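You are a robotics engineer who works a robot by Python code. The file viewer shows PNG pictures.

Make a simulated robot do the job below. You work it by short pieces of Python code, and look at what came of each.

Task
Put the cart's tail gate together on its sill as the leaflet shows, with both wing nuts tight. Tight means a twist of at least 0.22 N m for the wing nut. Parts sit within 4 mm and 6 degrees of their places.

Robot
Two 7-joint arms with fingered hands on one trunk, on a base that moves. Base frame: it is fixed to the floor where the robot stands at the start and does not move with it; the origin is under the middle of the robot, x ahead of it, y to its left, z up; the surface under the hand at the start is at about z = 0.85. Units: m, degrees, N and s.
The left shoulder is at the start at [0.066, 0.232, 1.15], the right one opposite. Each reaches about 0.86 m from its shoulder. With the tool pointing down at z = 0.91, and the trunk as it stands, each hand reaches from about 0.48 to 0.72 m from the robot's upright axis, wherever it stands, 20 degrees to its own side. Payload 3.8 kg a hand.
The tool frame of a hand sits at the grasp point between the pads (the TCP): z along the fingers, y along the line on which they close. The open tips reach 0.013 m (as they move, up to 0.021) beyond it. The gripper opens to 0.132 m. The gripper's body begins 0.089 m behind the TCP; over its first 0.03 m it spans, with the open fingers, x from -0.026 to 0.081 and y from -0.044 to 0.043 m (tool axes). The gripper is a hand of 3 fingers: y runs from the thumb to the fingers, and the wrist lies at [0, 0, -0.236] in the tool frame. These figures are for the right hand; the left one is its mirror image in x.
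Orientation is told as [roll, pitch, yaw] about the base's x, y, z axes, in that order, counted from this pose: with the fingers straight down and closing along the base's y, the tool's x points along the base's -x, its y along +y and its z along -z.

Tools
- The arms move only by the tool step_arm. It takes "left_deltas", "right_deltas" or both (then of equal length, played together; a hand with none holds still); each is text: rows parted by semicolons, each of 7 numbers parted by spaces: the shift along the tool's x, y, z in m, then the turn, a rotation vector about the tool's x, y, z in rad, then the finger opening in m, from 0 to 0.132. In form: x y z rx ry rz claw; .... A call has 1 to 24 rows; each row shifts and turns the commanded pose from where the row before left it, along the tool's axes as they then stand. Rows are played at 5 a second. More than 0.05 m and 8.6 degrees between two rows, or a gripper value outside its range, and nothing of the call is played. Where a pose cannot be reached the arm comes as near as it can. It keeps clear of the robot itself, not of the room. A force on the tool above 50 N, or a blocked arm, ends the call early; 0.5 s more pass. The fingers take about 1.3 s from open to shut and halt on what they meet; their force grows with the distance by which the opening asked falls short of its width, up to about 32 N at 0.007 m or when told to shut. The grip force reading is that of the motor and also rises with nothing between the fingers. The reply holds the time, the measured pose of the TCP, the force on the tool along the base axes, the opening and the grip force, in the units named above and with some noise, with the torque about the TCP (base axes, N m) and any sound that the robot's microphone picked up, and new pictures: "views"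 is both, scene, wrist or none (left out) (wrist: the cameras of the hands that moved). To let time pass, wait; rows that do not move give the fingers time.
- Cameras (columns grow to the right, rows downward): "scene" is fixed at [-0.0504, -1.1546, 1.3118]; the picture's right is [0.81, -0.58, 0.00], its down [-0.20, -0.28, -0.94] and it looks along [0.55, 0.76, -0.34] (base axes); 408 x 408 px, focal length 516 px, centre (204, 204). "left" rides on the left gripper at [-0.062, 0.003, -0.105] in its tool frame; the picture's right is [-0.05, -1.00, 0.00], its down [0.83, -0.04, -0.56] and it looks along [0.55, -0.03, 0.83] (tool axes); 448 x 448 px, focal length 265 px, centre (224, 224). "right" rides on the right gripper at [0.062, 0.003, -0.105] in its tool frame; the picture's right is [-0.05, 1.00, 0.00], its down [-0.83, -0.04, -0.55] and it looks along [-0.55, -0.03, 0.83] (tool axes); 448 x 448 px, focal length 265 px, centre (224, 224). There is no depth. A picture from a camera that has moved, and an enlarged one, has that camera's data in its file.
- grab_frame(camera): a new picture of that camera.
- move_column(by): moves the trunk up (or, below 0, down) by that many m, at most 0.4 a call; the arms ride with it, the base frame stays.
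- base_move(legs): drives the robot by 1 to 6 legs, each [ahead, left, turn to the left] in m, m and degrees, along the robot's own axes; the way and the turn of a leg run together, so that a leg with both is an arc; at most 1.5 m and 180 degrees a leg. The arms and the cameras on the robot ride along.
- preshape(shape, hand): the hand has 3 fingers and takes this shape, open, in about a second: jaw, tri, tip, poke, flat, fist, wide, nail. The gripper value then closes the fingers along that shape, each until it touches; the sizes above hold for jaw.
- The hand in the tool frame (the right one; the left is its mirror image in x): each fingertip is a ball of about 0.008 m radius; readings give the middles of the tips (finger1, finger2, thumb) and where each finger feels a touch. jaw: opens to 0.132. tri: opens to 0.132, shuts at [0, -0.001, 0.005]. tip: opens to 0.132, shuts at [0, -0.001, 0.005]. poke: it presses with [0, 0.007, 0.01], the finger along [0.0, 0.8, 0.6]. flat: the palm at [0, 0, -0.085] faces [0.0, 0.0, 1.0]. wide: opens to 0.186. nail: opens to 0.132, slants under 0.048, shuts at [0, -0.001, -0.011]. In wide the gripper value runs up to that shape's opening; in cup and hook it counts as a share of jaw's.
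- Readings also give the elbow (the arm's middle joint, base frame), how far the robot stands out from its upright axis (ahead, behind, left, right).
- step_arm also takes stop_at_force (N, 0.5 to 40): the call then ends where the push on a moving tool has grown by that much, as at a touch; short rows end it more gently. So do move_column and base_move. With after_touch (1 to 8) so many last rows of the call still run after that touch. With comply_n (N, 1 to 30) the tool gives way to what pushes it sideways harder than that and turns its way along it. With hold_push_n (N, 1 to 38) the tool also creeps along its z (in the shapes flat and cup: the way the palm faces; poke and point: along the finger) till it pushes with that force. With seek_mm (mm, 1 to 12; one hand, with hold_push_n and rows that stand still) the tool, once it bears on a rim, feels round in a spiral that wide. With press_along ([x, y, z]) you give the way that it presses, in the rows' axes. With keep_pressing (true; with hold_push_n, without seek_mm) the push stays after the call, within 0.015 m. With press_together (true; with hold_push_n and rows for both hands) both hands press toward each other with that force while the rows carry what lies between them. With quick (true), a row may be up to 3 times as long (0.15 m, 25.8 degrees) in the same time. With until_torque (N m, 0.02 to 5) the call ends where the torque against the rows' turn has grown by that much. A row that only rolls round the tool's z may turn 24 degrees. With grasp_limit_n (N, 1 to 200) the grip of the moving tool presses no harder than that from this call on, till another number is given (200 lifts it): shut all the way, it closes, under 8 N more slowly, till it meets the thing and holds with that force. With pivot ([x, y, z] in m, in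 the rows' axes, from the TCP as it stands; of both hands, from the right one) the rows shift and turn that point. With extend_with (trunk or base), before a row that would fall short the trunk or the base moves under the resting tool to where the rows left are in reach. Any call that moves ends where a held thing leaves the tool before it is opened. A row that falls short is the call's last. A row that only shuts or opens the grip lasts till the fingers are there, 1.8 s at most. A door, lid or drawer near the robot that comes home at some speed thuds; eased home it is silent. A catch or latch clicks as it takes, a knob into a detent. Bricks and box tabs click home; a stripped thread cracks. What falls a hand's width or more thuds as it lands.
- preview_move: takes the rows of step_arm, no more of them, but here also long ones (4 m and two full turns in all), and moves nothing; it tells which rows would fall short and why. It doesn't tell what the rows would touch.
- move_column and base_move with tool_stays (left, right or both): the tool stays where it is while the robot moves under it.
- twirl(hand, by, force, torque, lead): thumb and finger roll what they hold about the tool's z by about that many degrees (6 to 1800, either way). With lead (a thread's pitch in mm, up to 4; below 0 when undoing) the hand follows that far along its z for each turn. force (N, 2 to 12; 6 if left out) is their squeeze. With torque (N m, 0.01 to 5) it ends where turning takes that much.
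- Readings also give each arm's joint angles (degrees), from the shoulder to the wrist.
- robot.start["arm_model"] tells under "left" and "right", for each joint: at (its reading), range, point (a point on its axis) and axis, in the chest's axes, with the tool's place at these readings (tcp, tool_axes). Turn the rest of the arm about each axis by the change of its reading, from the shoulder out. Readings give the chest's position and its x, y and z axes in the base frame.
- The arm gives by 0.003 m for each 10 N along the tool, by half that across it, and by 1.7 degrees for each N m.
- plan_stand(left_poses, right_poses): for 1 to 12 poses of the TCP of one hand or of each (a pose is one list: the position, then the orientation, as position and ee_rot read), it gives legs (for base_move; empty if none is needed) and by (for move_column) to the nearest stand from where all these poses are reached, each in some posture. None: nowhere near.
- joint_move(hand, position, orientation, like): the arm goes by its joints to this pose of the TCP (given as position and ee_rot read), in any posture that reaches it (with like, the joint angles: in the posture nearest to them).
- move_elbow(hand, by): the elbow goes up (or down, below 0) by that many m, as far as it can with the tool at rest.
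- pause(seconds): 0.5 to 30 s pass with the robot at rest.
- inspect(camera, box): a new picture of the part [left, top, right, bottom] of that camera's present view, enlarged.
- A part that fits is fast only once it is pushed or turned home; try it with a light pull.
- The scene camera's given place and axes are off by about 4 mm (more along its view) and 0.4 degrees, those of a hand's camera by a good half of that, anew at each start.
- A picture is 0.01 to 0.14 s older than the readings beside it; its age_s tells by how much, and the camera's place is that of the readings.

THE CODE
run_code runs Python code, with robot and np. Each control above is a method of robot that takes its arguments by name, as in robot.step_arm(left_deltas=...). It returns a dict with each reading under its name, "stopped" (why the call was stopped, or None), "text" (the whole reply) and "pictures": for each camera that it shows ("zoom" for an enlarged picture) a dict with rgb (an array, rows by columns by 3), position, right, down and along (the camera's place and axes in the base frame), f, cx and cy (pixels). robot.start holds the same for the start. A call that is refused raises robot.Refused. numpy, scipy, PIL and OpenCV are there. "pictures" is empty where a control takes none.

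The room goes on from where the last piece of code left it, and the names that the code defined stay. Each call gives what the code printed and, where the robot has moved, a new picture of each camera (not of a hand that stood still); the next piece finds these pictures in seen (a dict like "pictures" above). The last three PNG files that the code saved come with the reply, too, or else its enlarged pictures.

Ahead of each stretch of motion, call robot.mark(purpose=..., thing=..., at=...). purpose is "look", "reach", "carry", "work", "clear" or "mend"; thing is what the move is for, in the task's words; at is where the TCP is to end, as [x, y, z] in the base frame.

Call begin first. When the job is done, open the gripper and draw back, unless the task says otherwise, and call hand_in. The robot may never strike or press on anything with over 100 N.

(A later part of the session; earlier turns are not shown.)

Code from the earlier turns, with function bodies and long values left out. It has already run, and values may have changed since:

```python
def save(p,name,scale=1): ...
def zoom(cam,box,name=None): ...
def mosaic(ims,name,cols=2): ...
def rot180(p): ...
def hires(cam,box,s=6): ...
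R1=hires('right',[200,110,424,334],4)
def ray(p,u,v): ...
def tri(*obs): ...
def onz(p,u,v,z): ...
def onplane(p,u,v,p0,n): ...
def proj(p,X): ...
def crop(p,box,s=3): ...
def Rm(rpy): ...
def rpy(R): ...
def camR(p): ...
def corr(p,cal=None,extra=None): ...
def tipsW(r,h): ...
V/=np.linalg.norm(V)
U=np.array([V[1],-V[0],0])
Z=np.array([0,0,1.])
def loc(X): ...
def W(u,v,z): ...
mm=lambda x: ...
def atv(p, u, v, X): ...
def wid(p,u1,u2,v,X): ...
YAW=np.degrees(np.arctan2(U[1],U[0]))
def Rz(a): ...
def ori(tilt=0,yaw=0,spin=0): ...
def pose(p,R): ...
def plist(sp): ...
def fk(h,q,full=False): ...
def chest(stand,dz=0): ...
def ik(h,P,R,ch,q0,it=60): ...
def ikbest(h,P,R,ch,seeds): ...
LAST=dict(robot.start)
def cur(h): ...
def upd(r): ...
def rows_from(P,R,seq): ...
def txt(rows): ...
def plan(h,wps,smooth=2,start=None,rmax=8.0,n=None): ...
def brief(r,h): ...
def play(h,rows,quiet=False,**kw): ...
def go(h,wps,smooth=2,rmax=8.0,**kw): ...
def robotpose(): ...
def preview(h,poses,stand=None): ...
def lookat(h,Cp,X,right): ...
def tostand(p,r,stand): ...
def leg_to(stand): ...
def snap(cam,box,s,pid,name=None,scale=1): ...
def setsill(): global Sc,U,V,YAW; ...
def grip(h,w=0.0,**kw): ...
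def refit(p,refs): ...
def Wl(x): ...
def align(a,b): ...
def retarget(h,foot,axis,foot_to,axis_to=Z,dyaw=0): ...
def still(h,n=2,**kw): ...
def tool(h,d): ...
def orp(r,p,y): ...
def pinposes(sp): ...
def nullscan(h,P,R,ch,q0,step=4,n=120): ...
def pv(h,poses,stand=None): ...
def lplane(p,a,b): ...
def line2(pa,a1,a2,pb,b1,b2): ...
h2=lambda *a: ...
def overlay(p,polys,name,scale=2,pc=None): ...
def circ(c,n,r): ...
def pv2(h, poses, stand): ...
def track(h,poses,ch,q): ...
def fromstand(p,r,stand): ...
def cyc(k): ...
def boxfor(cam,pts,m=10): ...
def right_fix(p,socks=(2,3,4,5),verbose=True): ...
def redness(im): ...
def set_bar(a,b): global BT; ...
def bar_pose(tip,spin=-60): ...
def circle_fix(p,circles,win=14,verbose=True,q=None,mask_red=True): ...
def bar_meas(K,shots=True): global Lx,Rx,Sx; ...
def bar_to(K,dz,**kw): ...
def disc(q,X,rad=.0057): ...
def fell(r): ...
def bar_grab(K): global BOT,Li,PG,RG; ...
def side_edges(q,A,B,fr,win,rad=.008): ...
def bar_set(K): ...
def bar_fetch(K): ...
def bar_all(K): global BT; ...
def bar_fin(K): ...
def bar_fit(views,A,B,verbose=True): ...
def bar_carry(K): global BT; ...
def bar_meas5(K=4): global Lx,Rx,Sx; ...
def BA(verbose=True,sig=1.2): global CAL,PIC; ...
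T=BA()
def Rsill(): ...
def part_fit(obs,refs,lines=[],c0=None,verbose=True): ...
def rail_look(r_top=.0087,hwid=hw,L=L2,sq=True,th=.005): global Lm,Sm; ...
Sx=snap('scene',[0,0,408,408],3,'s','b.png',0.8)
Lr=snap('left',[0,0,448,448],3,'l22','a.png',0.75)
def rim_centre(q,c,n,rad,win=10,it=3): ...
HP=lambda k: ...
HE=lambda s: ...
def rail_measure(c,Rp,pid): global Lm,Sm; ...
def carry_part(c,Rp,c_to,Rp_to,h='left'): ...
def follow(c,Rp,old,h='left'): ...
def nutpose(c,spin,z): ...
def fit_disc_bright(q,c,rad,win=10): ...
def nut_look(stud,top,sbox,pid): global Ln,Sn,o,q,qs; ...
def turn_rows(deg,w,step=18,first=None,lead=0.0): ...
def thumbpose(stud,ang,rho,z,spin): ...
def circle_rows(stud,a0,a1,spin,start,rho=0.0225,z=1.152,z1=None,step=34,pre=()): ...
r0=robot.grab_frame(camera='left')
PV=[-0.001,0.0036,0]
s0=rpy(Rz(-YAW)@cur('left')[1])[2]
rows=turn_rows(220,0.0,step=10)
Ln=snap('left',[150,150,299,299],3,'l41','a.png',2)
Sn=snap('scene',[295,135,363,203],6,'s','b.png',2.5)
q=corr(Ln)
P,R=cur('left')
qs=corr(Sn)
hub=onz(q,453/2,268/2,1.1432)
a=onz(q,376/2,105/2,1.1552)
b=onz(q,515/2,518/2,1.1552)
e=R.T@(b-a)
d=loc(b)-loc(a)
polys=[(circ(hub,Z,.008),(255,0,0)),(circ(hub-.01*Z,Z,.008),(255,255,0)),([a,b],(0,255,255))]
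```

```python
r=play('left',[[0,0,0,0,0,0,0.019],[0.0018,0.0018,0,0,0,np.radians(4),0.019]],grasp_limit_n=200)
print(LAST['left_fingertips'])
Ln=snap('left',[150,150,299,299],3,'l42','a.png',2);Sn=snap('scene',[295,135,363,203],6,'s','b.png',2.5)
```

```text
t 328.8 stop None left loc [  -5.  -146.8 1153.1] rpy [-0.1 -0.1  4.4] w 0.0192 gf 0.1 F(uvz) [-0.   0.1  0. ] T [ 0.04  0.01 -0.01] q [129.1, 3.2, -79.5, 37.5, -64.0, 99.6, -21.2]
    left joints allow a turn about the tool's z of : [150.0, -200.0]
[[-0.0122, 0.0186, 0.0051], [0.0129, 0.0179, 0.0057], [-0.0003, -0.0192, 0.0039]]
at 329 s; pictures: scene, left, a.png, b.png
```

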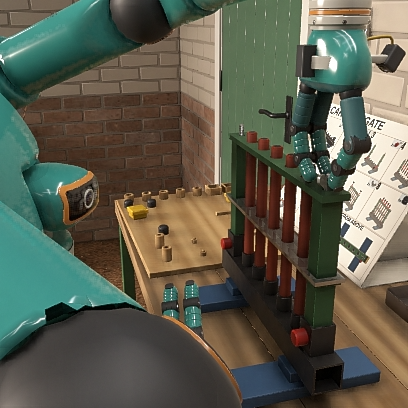

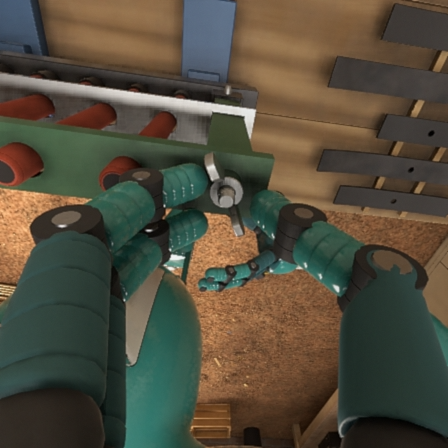

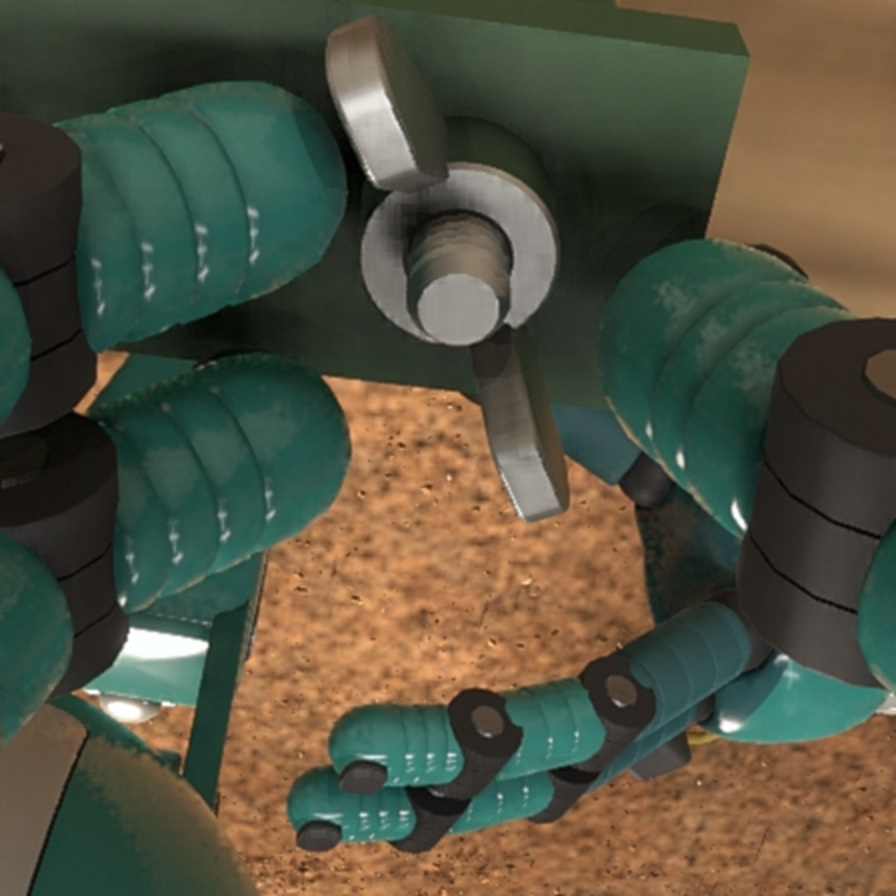

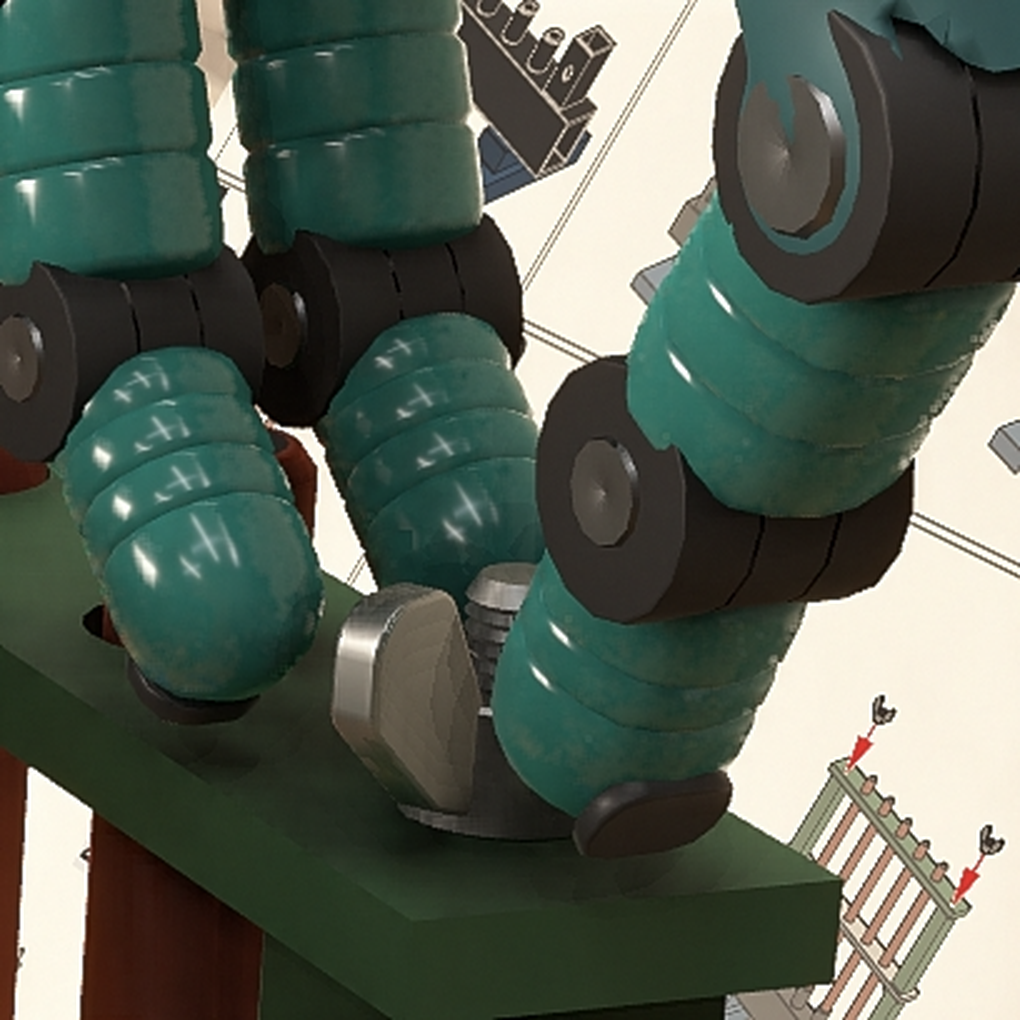

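```python
q=corr(Ln);P,R=cur('left');hub=onz(q,459/2,253/2,1.1432);O=R.T@(hub-P);print(mm(O))
def wing_dir(q,a,b,z=1.1552):
    A=onz(q,a[0]/2,a[1]/2,z);B=onz(q,b[0]/2,b[1]/2,z);d=loc(B)-loc(A);return np.degrees(np.arctan2(d[1],d[0]))
print('wing',wing_dir(q,(362,92),(534,497)))
s0=rpy(Rz(-YAW)@R)[2]
rows=[[0,0.0005,0.0003,0,0,np.radians(4),0.014]]+[[0,0,0,0,0,np.radians(a),0.014] for a in [5,4]+[3]*18]
r=play('left',rows,pivot=[float(O[0]),float(O[1])-0.0005,0],until_torque=0.30)
print('turned',(s0-rpy(Rz(-YAW)@cur('left')[1])[2])%360,LAST['left_fingertips'])
def axis_torque(r,hubW):
    P=np.array(r['left_position']);return (np.array(r['left_ft_torque'])+np.cross(P-hubW,r['left_ft_force']))[2]
print('about the stud',axis_torque(r,hub))
Ln=snap('left',[150,150,299,299],3,'l43','a.png',2);Sn=snap('scene',[295,135,363,203],6,'s','b.png',2.5)
```

```text
[-3.5  1.3  9.9]
wing -151.98930522878211
t 333.4 stop stopped in row 11 (left hand): the torque grew by the amount asked; the commanded pose is now the measured one left loc [  -4.5 -142.9 1153.3] rpy [  0.1  -0.1 -28. ] w 0.0149 gf 5.8 F(uvz) [-0.8  1.4  0.6] T [ 0.03 -0.01  0.26] q [128.0, 3.8, -76.9, 38.7, -66.6, 100.3, -52.8]
    left_touch : [[-0.0147, 0.0146, 0.0058], None, [0.0046, -0.0103, 0.0036]]
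    left joints allow a turn about the tool's z of : [120.0, -230.0]
    stopped in row 11 (left hand) : the torque grew by the amount asked; the commanded pose is now the measured one
turned 32.400000000000006 [[-0.0114, 0.0189, 0.0056], [0.0122, 0.0093, 0.0043], [0.0003, -0.0151, 0.0035]]
about the stud 0.2578629193911637
at 333 s; pictures: scene, left, a.png, b.png
```

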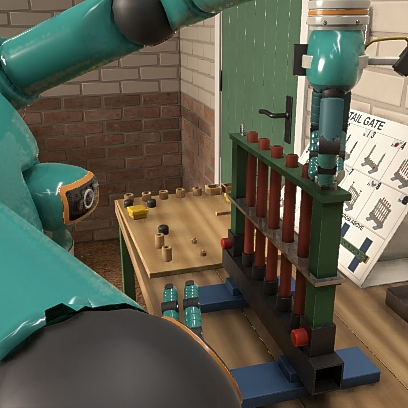

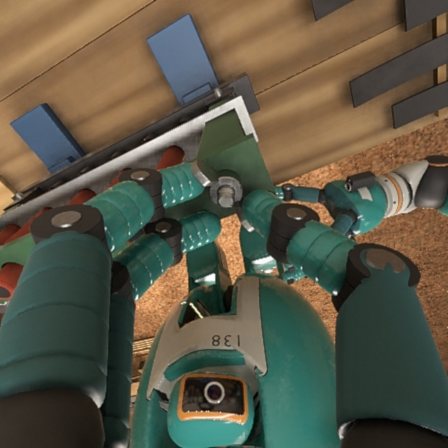

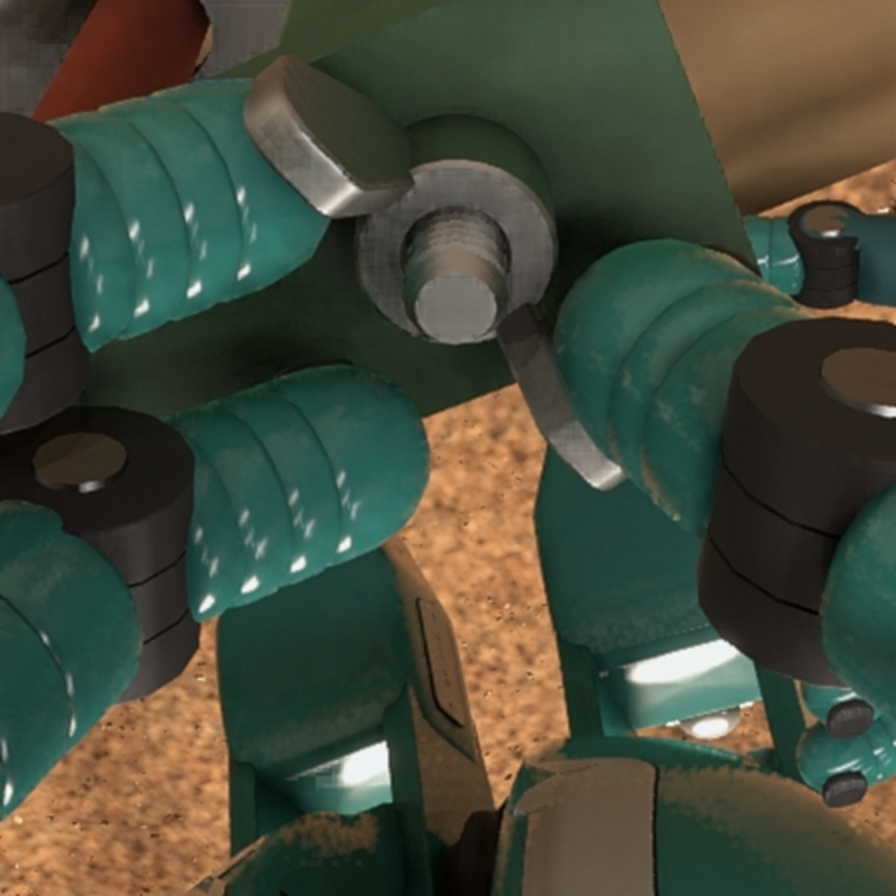

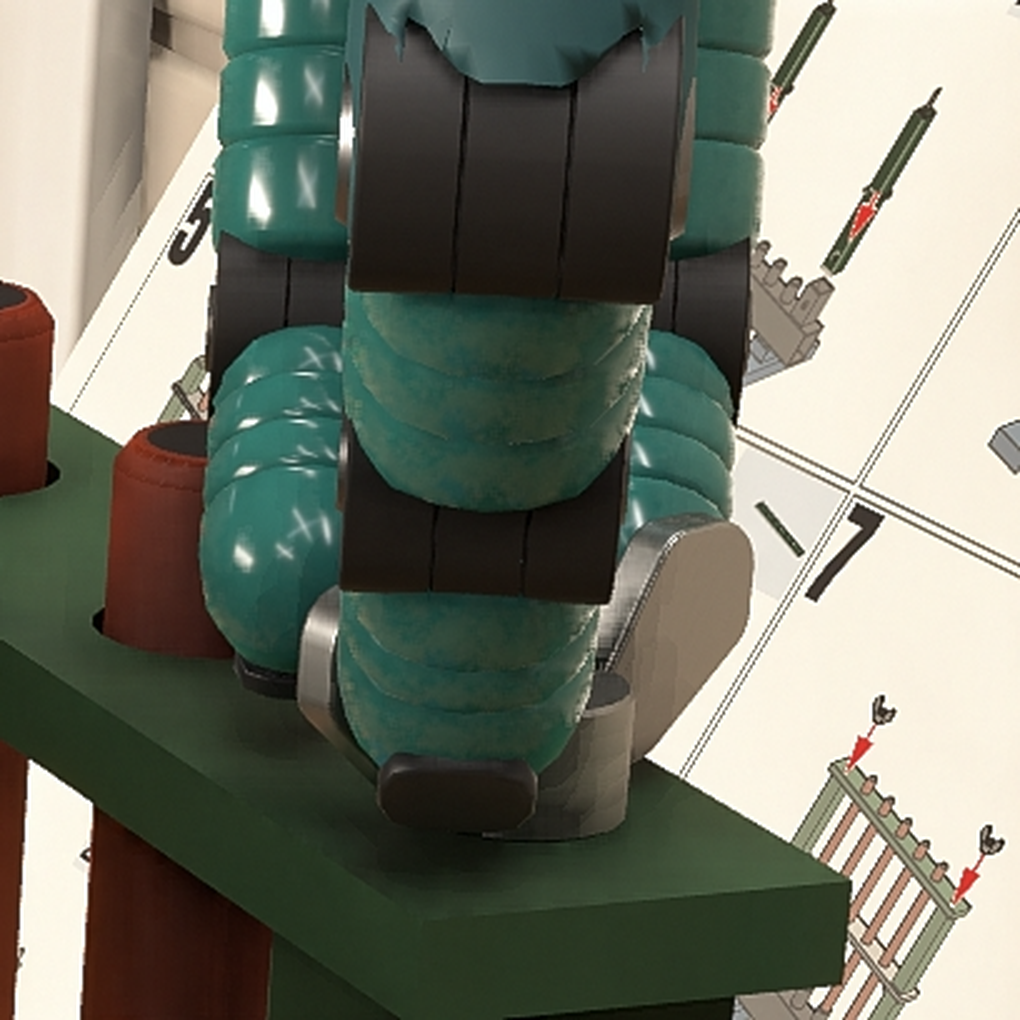

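```python
q=corr(Ln);print('wing',wing_dir(q,(318,165),(592,462)))
r=play('left',[[0,0,0,0,0,np.radians(2.5),0.014]]*2+[[0,0,0,0,0,0,0.014]],pivot=[-0.004,0.001,0])
print('about the stud',axis_torque(r,hub),LAST['left_fingertips'],r['text'][:400])
Ln=snap('left',[150,150,299,299],3,'l44','a.png',2)
```

```text
wing -165.9391316715816
t 334.3 stop None left loc [  -5.1 -142.8 1152.4] rpy [  0.2  -0.2 -33. ] w 0.0148 gf 4.1 F(uvz) [-1.1  0.1  0.1] T [-0.03 -0.    0.33] q [127.9, 3.9, -76.6, 39.1, -67.0, 100.4, -57.6]
    left_touch : [[-0.0157, 0.0149, 0.0061], None, [0.0054, -0.0112, 0.0037]]
    left joints allow a turn about the tool's z of : [110.0, -240.0]
about the stud 0.3323452459238575 [[-0.0114, 0.0189, 0.0056], [0.0123, 0.0109, 0.0039], [-0.0007, -0.0158, 0.0046]] time_s: 334.3
left_position: [0.3766, -0.7909, 1.1524]
left_ee_rot: [0.2, -0.2, -53.4]
left_ft_force: [-1.0, 0.5, 0.1]
left_ft_torque: [-0.03, 0.01, 0.33]
left_gripper_width: 0.0148
left_grip_force: 4.1
left_shape: tri
left_fingertips: [[-0.0114, 0.0189, 0.0056], [0.0123, 0.0109, 0.0039], [-0.0007, -0.0158, 0.0046]]
left_touch: [[-0.0157, 0.0149, 0.0061], -, [0.0054, -0.0112, 0.0037]]
left_joint a
at 334 s; pictures: scene, left, a.png
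```

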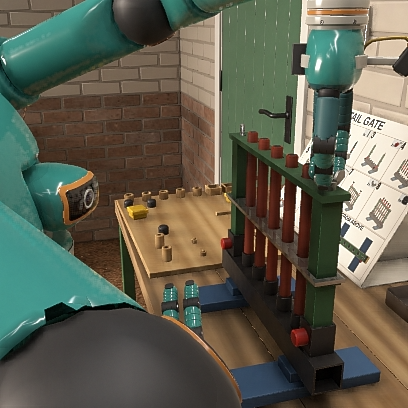

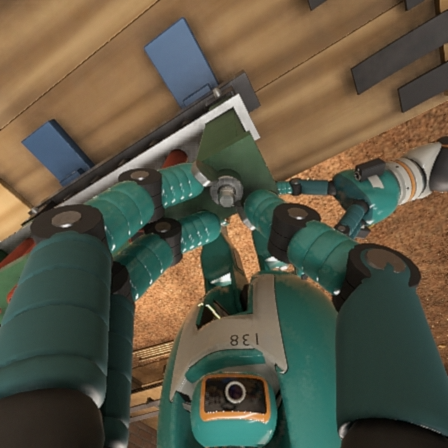

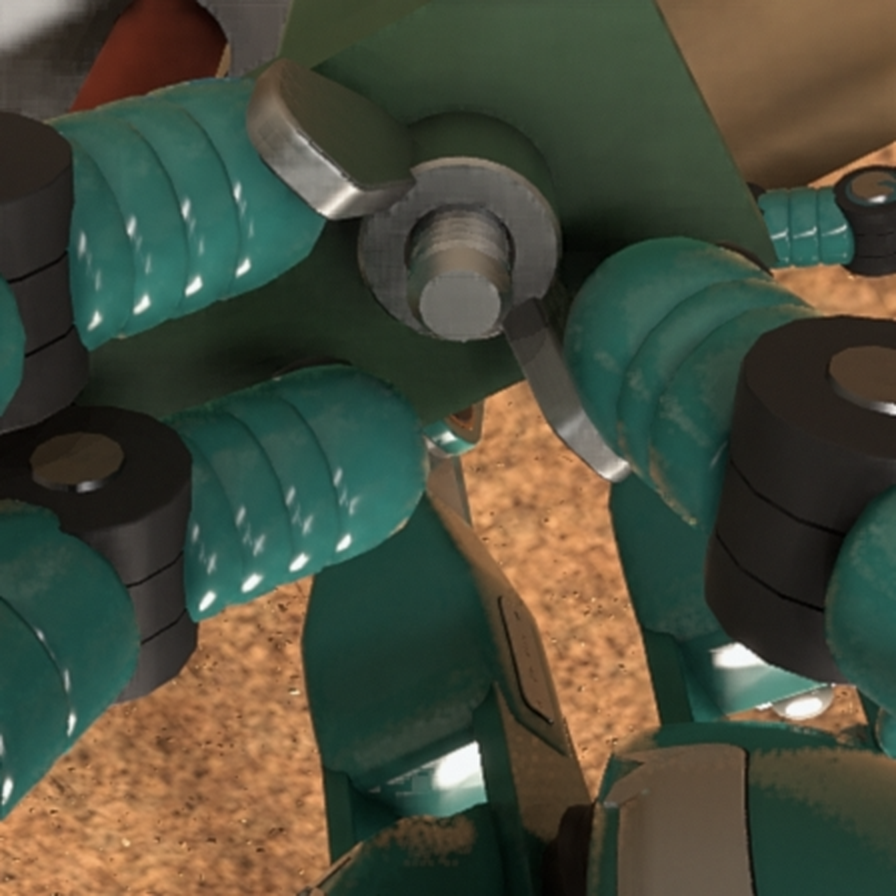

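```python
qs=corr(Sx)
B=onz(qs,866/.8,688/.8,0.851);print('bottom right',mm(loc(B)))
try:
    ql=corr(Lr);print(mm(loc(onz(ql,95/.75,450/.75,0.851))),mm(loc(onz(ql,2/.75,180/.75,0.851))))
except Exception as e: print(e)
o,d=ray(qs,797/.8,248/.8)
for v in (0.36,0.40,0.42,0.44): 
    print(v,mm(loc(onplane(qs,797/.8,248/.8,W(0,v,0),V))), mm(loc(onplane(qs,676/.8,458/.8,W(0,v,0),V))))
q=corr(R1);print(R1['rgb'].shape)
mosaic([crop(R1,(0,500,300,800),3)],'a.png',1)
save(Sx,'b.png',1)
```

```text
bottom right [218.9  95.2 851. ]
[215.2 470.8 851. ] [215.2 390.6 851. ]
0.36 [ 279.4  360.  1141.4] [173.1 360.  955. ]
0.4 [ 301.9  400.  1134.5] [191.3 400.  940.7]
0.42 [ 313.1  420.  1131.1] [200.4 420.  933.5]
0.44 [ 324.3  440.  1127.6] [209.5 440.  926.3]
(896, 896, 3)
at 334 s; pictures: a.png, b.png
```

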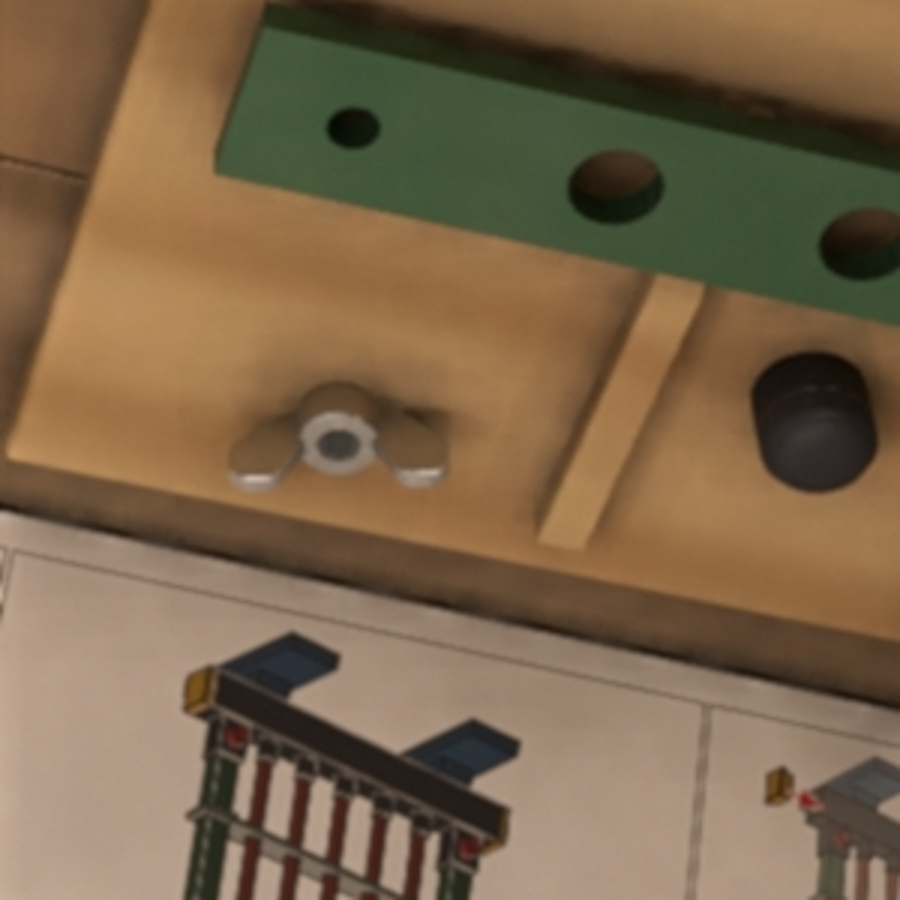

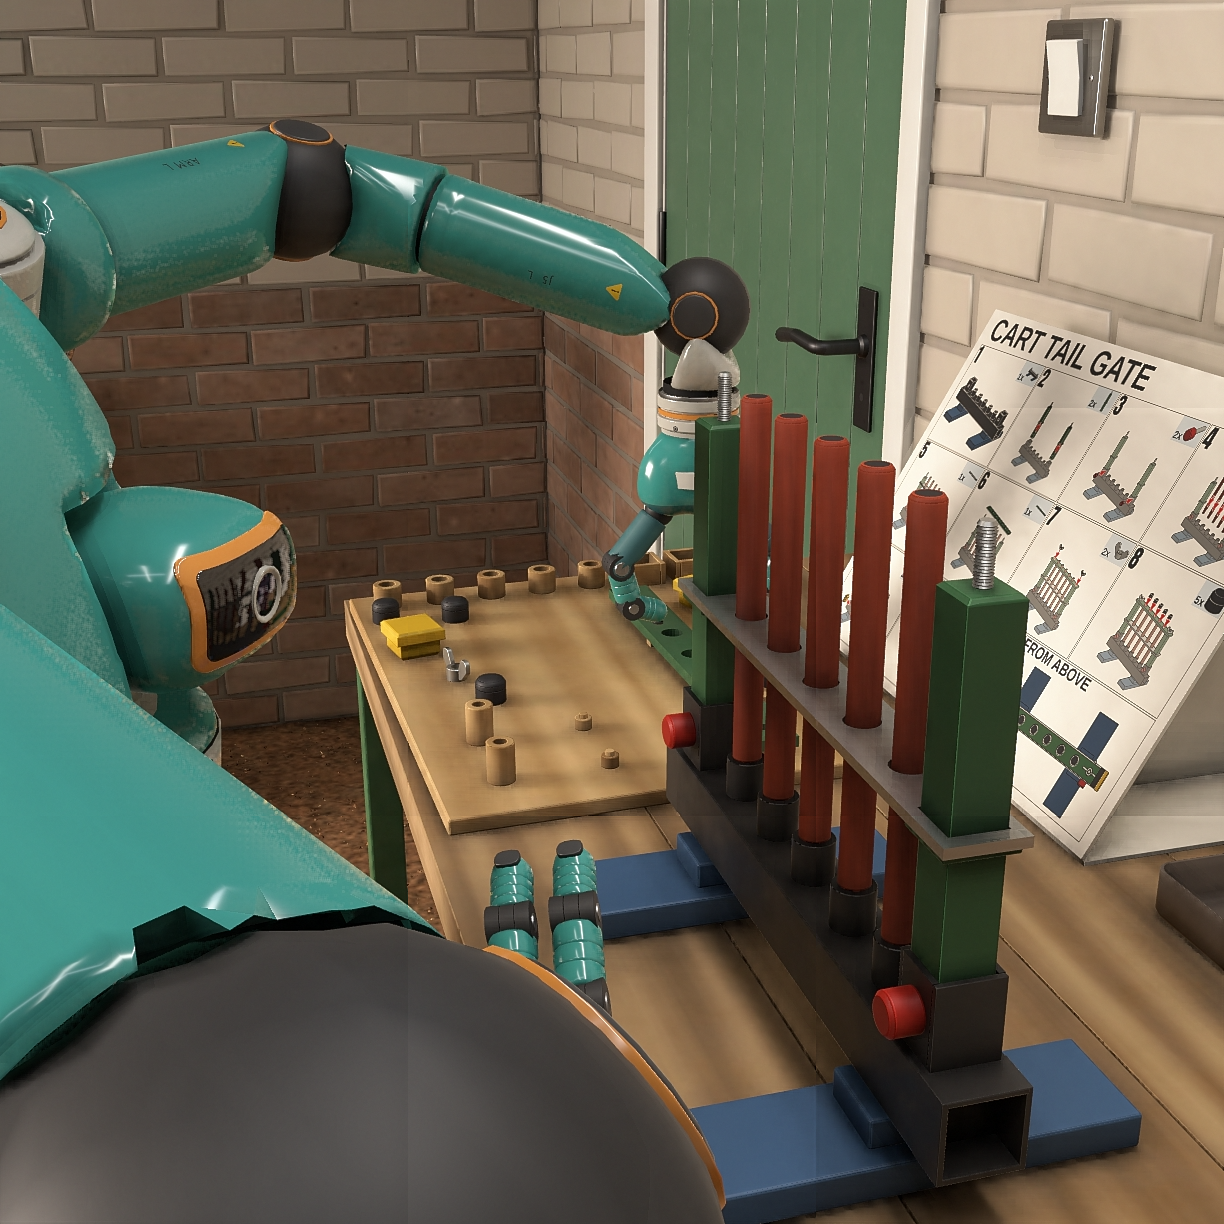

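```python
q=corr(R1);a=onz(q,255/3,500+478/3,0.8835);b=onz(q,422/3,500+474/3,0.8835);d=loc(b)-loc(a);wa=np.degrees(np.arctan2(d[1],d[0]));print(mm(loc(a)),mm(loc(b)),wa)
NY=0.003
c1=T['w1'];Ph,Rh=nutpose(c1,wa,0.910)
P,R=cur('left')
robot.mark(purpose='clear',thing='wing nut',at=[float(x) for x in P+0.032*Z])
r=play('left',[[0,0,0,0,0,np.radians(-7),0.021],[0,0,-0.003,0,0,np.radians(-2),0.022],[0,0,-0.012,0,0,0,0.026],[0,0,-0.015,0,0,0,0.028]],pivot=[-0.004,0.001,0])
robot.mark(purpose='reach',thing='wing nut',at=[float(x) for x in nutpose(c1,wa,0.8763)[0]])
wps=[(W(0.03,0.02,1.19),ori(0,0,20),0.028,0.035),(W(0.10,0.23,1.16),ori(0,0,65),0.028,0.04),(W(0.155,0.295,0.97),ori(0,0,wa),0.028,0.04),(Ph,Rh,0.028,0.018)]
rows,seq=plan('left',wps,smooth=2,rmax=8.3)
print(len(rows),[tuple(int(x) for x in mm(loc(p))) for p,_,_ in seq])
print(pv('left',[(p,r_) for p,r_,w in seq[::2]]+[(Ph,Rh),nutpose(c1,wa,0.876)]))
Sn=snap('scene',[295,135,363,203],6,'s','b.png',2.5)
```

```text
[162.8 285.8 883.5] [152.3 315.7 883.5] 109.38933366140809
t 335.6 stop None left loc [  -6.  -142.1 1182.1] rpy [  0.1  -0.1 -24.9] w 0.0287 gf 0.0 F(uvz) [-0.  -0.4  0.8] T [-0.03 -0.03  0.02] q [131.1, 2.0, -76.2, 31.9, -65.9, 104.0, -53.0]
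    left joints allow a turn about the tool's z of : [120.0, -230.0]
22 [(-4, -133, 1182), (0, -112, 1183), (7, -83, 1185), (13, -53, 1186), (20, -24, 1187), (27, 6, 1188), (36, 39, 1186), (48, 76, 1182), (61, 113, 1176), (73, 150, 1171), (85, 187, 1166), (97, 219, 1154), (108, 239, 1129), (118, 252, 1094), (129, 264, 1059), (139, 276, 1024), (148, 287, 990), (155, 295, 964), (158, 298, 944), (160, 300, 927), (162, 302, 914), (162, 302, 910)]
every row is in reach
at 336 s; pictures: scene, left, b.png
```

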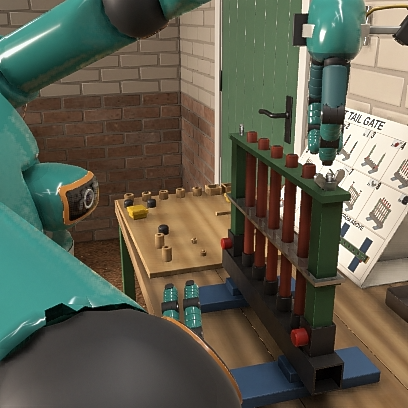

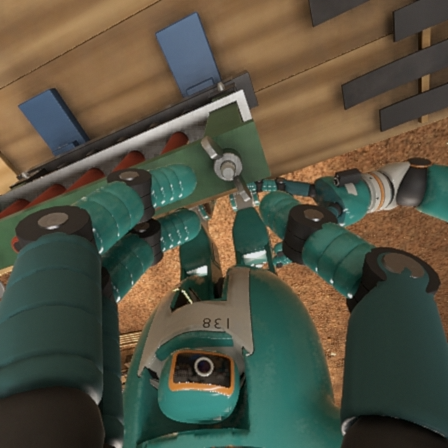

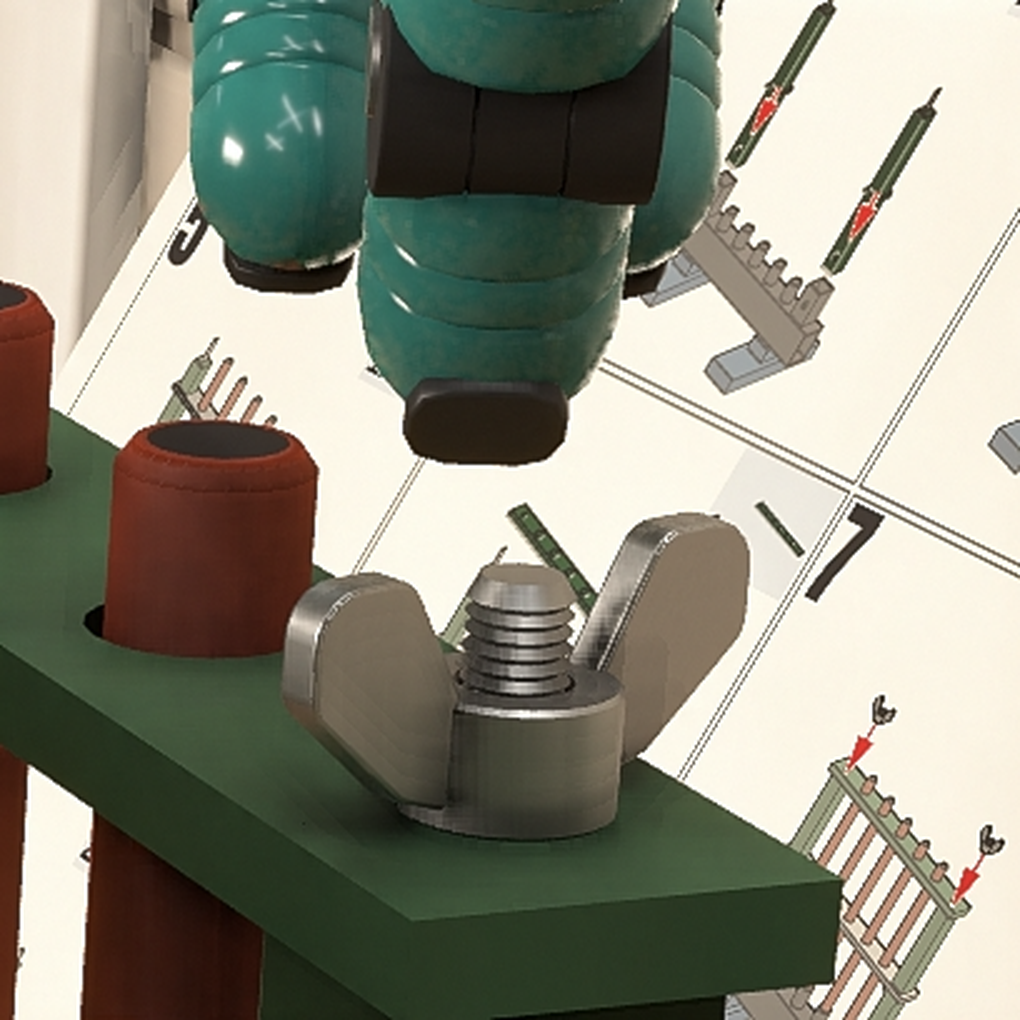

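```python
r=play('left',rows)
Ln=snap('left',[150,100,299,249],3,'l45','a.png',2)
Lfull=snap('left',[0,0,448,448],2,'l45')
```

```text
t 340.5 stop None left loc [163.3 300.1 909.3] rpy [ -0.1   0.1 109.6] w 0.0288 gf 0.1 F(uvz) [ 0.4  0.7 -0.5] T [ 0.    0.   -0.01] q [95.6, 50.1, -97.7, 59.1, -71.4, 73.5, 45.9]
    left joints allow a turn about the tool's z of : [220.0, -130.0]
at 340 s; pictures: scene, left, a.png
```

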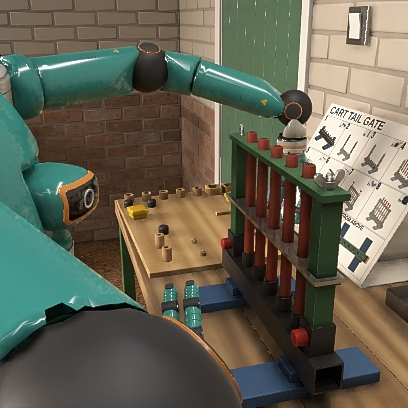

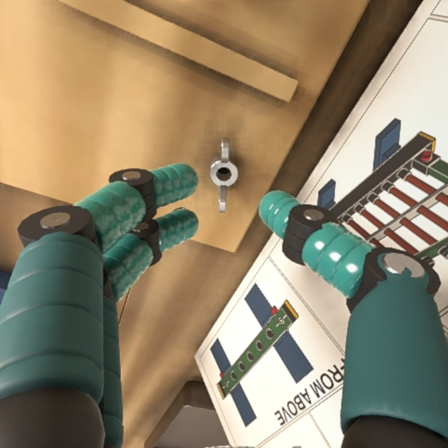

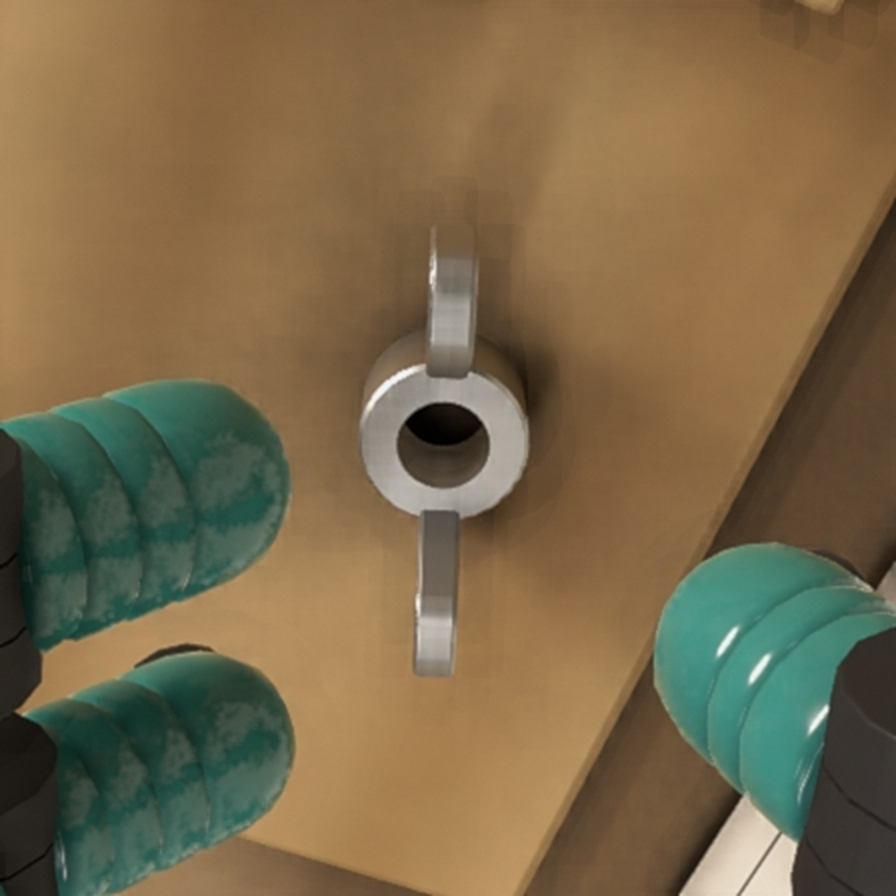

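```python
q=corr(Ln);P,R=cur('left')
cn=onz(q,222,222,0.8725);print(mm(loc(cn)),'tool',mm(R.T@(cn-P)),'hub d',mm(np.linalg.norm(onz(q,360/2,442/2,0.8725)-onz(q,529/2,446/2,0.8725))))
a=onz(q,454/2,292/2,0.8835);b=onz(q,435/2,645/2,0.8835);d=loc(a)-loc(b);wa=np.degrees(np.arctan2(d[1],d[0]));print(wa)
cn=cn+R@np.array([0.0008,0.0004,0])
Pg,Rg=nutpose(cn,wa,0.8768)
r=go('left',[(Pg+0.010*Z,Rg,0.024,0.006),(Pg,Rg,0.022,0.003)],smooth=1,stop_at_force=2)
Ln=snap('left',[150,150,299,299],3,'l46','a.png',2)
```

```text
[160.8 300.7 872.5] tool [-1.5  2.3 36.8] hub d 15.7
109.72851308431316
t 342.6 stop None left loc [162.3 300.7 877.6] rpy [ -0.1   0.1 109.6] w 0.0222 gf 0.0 F(uvz) [ 0.4 -0.3  0.3] T [-0.05 -0.02  0.02] q [92.8, 48.4, -97.9, 57.4, -72.2, 70.9, 45.4]
    left joints allow a turn about the tool's z of : [210.0, -130.0]
at 343 s; pictures: scene, left, a.png
```

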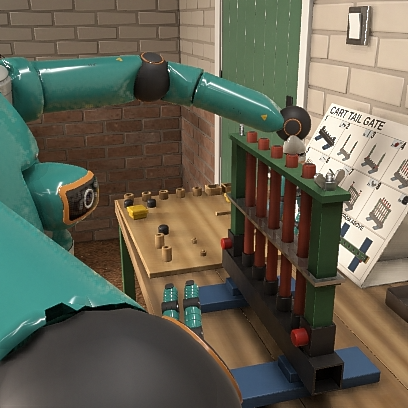

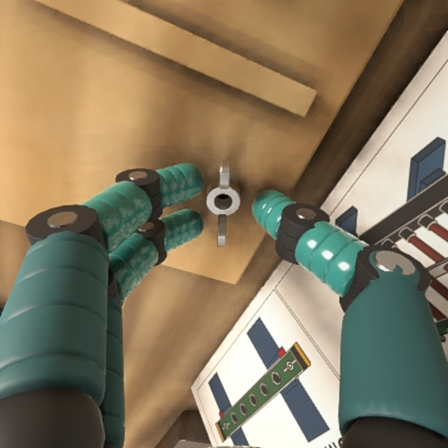

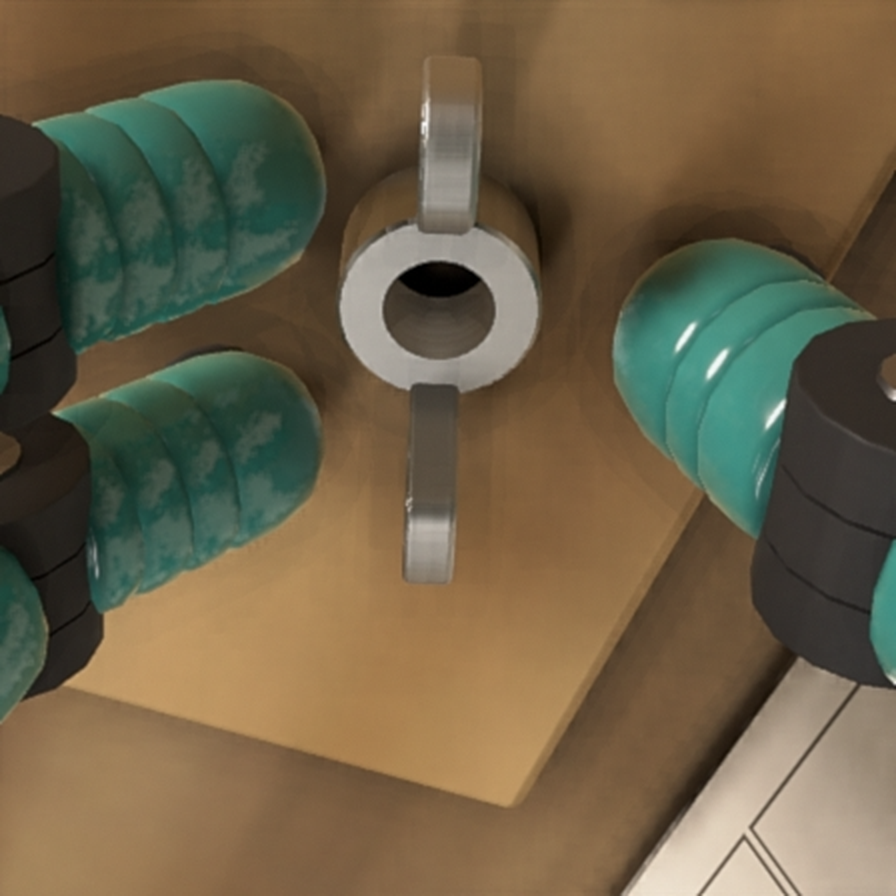

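```python
r=play('left',[[-0.0011,-0.0002,0.0004,0,0,0,0.021],[-0.0011,-0.0002,0.0004,0,0,0,0.018]],stop_at_force=2)
Ln=snap('left',[150,150,299,299],3,'l46')
r=grip('left',0.0,grasp_limit_n=7)
print(LAST['left_fingertips'])
Ln2=snap('left',[150,150,299,299],3,'l47')
mosaic([crop(Ln,(0,0,448,448),2),crop(Ln2,(0,0,448,448),2)],'a.png')
```

```text
t 343.5 stop None left loc [163.7 303.6 875.9] rpy [ -0.1   0.2 109.6] w 0.017 gf 0.1 F(uvz) [-0.7  0.1  1.3] T [-0.02  0.02 -0.01] q [92.5, 48.4, -97.8, 56.9, -72.2, 70.8, 44.7]
    left_touch : [[-0.0083, 0.0087, 0.0035], [0.007, 0.008, 0.0034], [-0.0012, -0.0041, 0.004]]
    left joints allow a turn about the tool's z of : [210.0, -130.0]
t 344.3 stop None left loc [162.6 304.  877.1] rpy [ -0.2   0.2 109.7] w 0.0037 gf 4.1 F(uvz) [-0.9 -0.2  4.2] T [0.06 0.01 0.01] q [92.6, 48.5, -97.8, 56.9, -72.2, 70.9, 44.8]
    left_mean force : [0.28, -0.14, 2.8]
    left_touch : [[-0.0105, 0.008, 0.0113], [0.0075, 0.0075, 0.0099], [-0.0009, -0.0102, 0.0087]]
    right_mean force : [-0.05, 0.09, 0.0]
    left joints allow a turn about the tool's z of : [210.0, -130.0]
[[-0.012, 0.0115, 0.0056], [0.0122, 0.0111, 0.0058], [0.0004, -0.014, 0.0058]]
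at 344 s; pictures: scene, left, a.png
```

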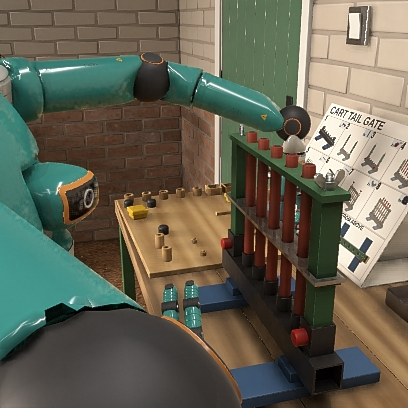

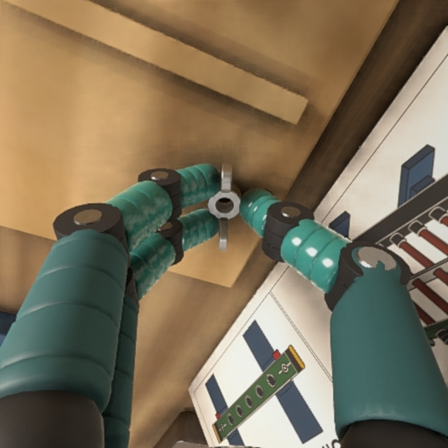

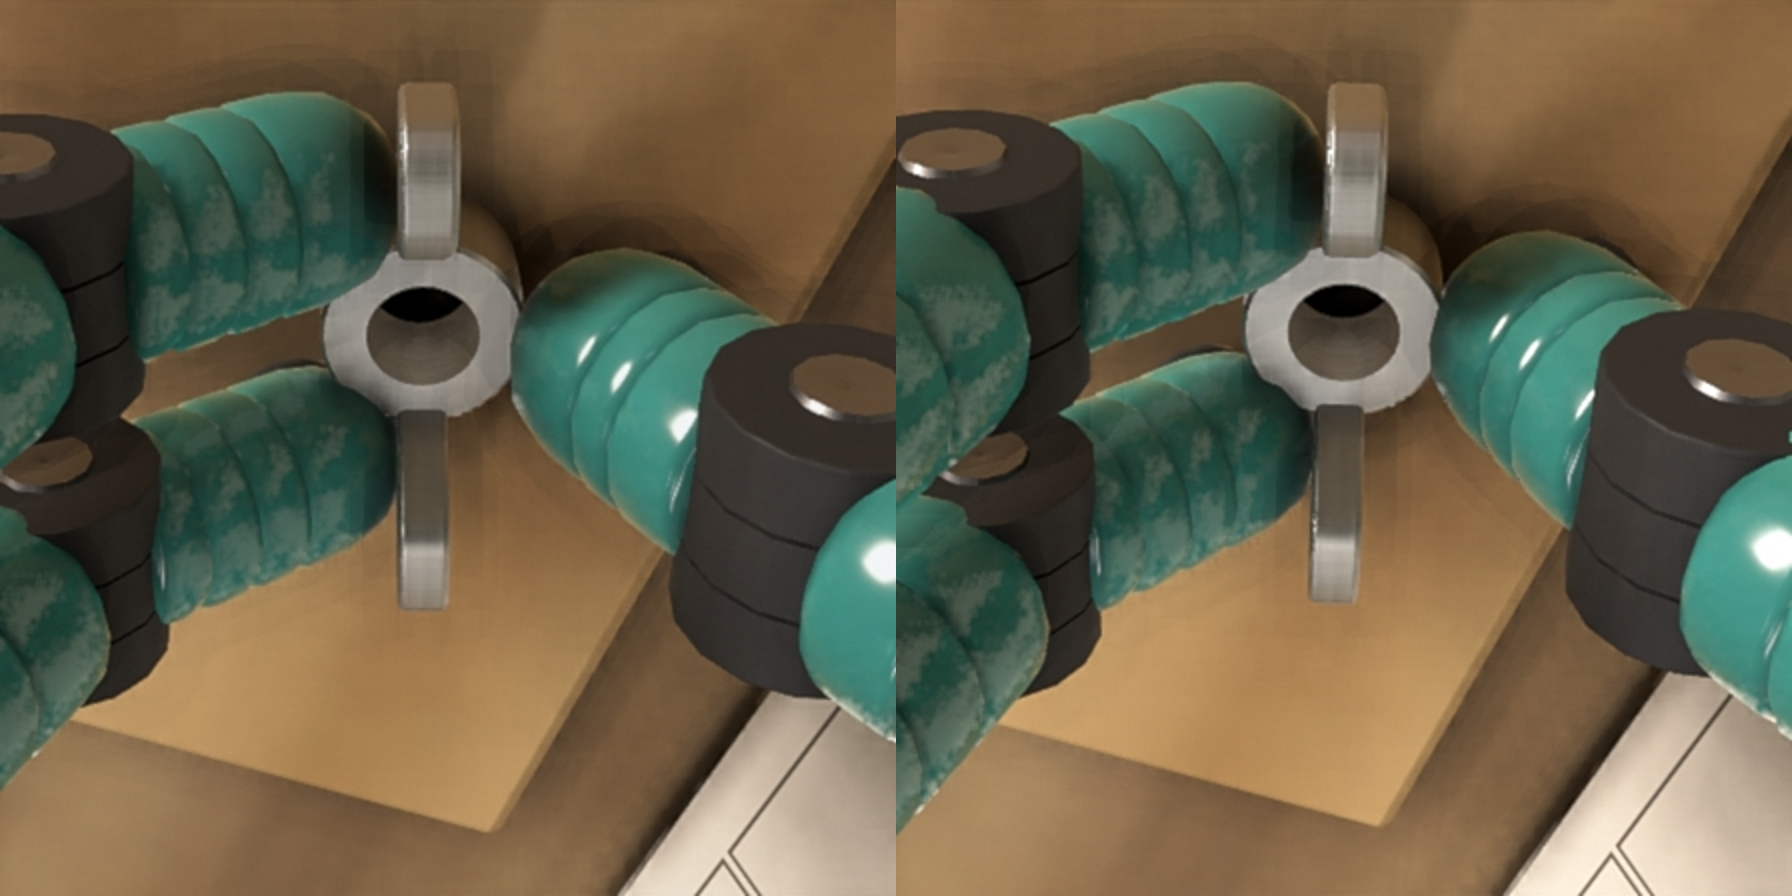

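```python
SL=T['studL']
robot.mark(purpose='carry',thing='wing nut',at=[float(x) for x in nutpose(SL,97,1.154)[0]])
P,R=cur('left')
r=go('left',[(P+0.004*Z,R,0.0,0.0015),(P+0.03*Z,R,0.0,0.009)],smooth=1,grasp_limit_n=9)
print(LAST['left_fingertips'])
Ph,Rh=nutpose(SL,97,1.177)
wps=[(W(0.13,0.27,1.08),ori(0,0,104),0.0,0.035),(W(0.07,0.215,1.188),ori(0,0,100),0.0,0.035),(Ph+0.009*Z+0.01*U+0.008*V,Rh,0.0,0.025),(Ph,Rh,0.0,0.01)]
rows,seq=plan('left',wps,smooth=2)
print(len(rows),[tuple(int(x) for x in mm(loc(p))) for p,_,_ in seq],pv('left',[(p,r_) for p,r_,w in seq[::2]]+[(Ph,Rh)]))
Ln2=snap('left',[150,150,299,299],3,'l48','a.png',2)
```

```text
t 346.1 stop None left loc [161.8 304.1 905.1] rpy [ -0.1   0.2 109.6] w 0.0077 gf 8.7 F(uvz) [ 0.6 -0.7 -0.5] T [-0.01 -0.   -0.03] q [95.1, 50.5, -97.3, 59.5, -71.9, 73.2, 45.9]
    left_touch : [[-0.0093, 0.0058, 0.0045], [0.0095, 0.0063, 0.005], [-0.0001, -0.0062, 0.0049]]
    left joints allow a turn about the tool's z of : [220.0, -130.0]
[[-0.0121, 0.0111, 0.0055], [0.0122, 0.0098, 0.0055], [-0.0002, -0.012, 0.0043]]
16 [(160, 302, 914), (155, 297, 938), (149, 291, 971), (143, 284, 1005), (137, 278, 1039), (129, 270, 1071), (117, 258, 1101), (102, 244, 1129), (87, 230, 1157), (71, 215, 1178), (54, 199, 1187), (37, 181, 1186), (21, 164, 1185), (10, 153, 1182), (5, 149, 1178), (3, 147, 1177)] every row is in reach
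at 346 s; pictures: scene, left, a.png
```

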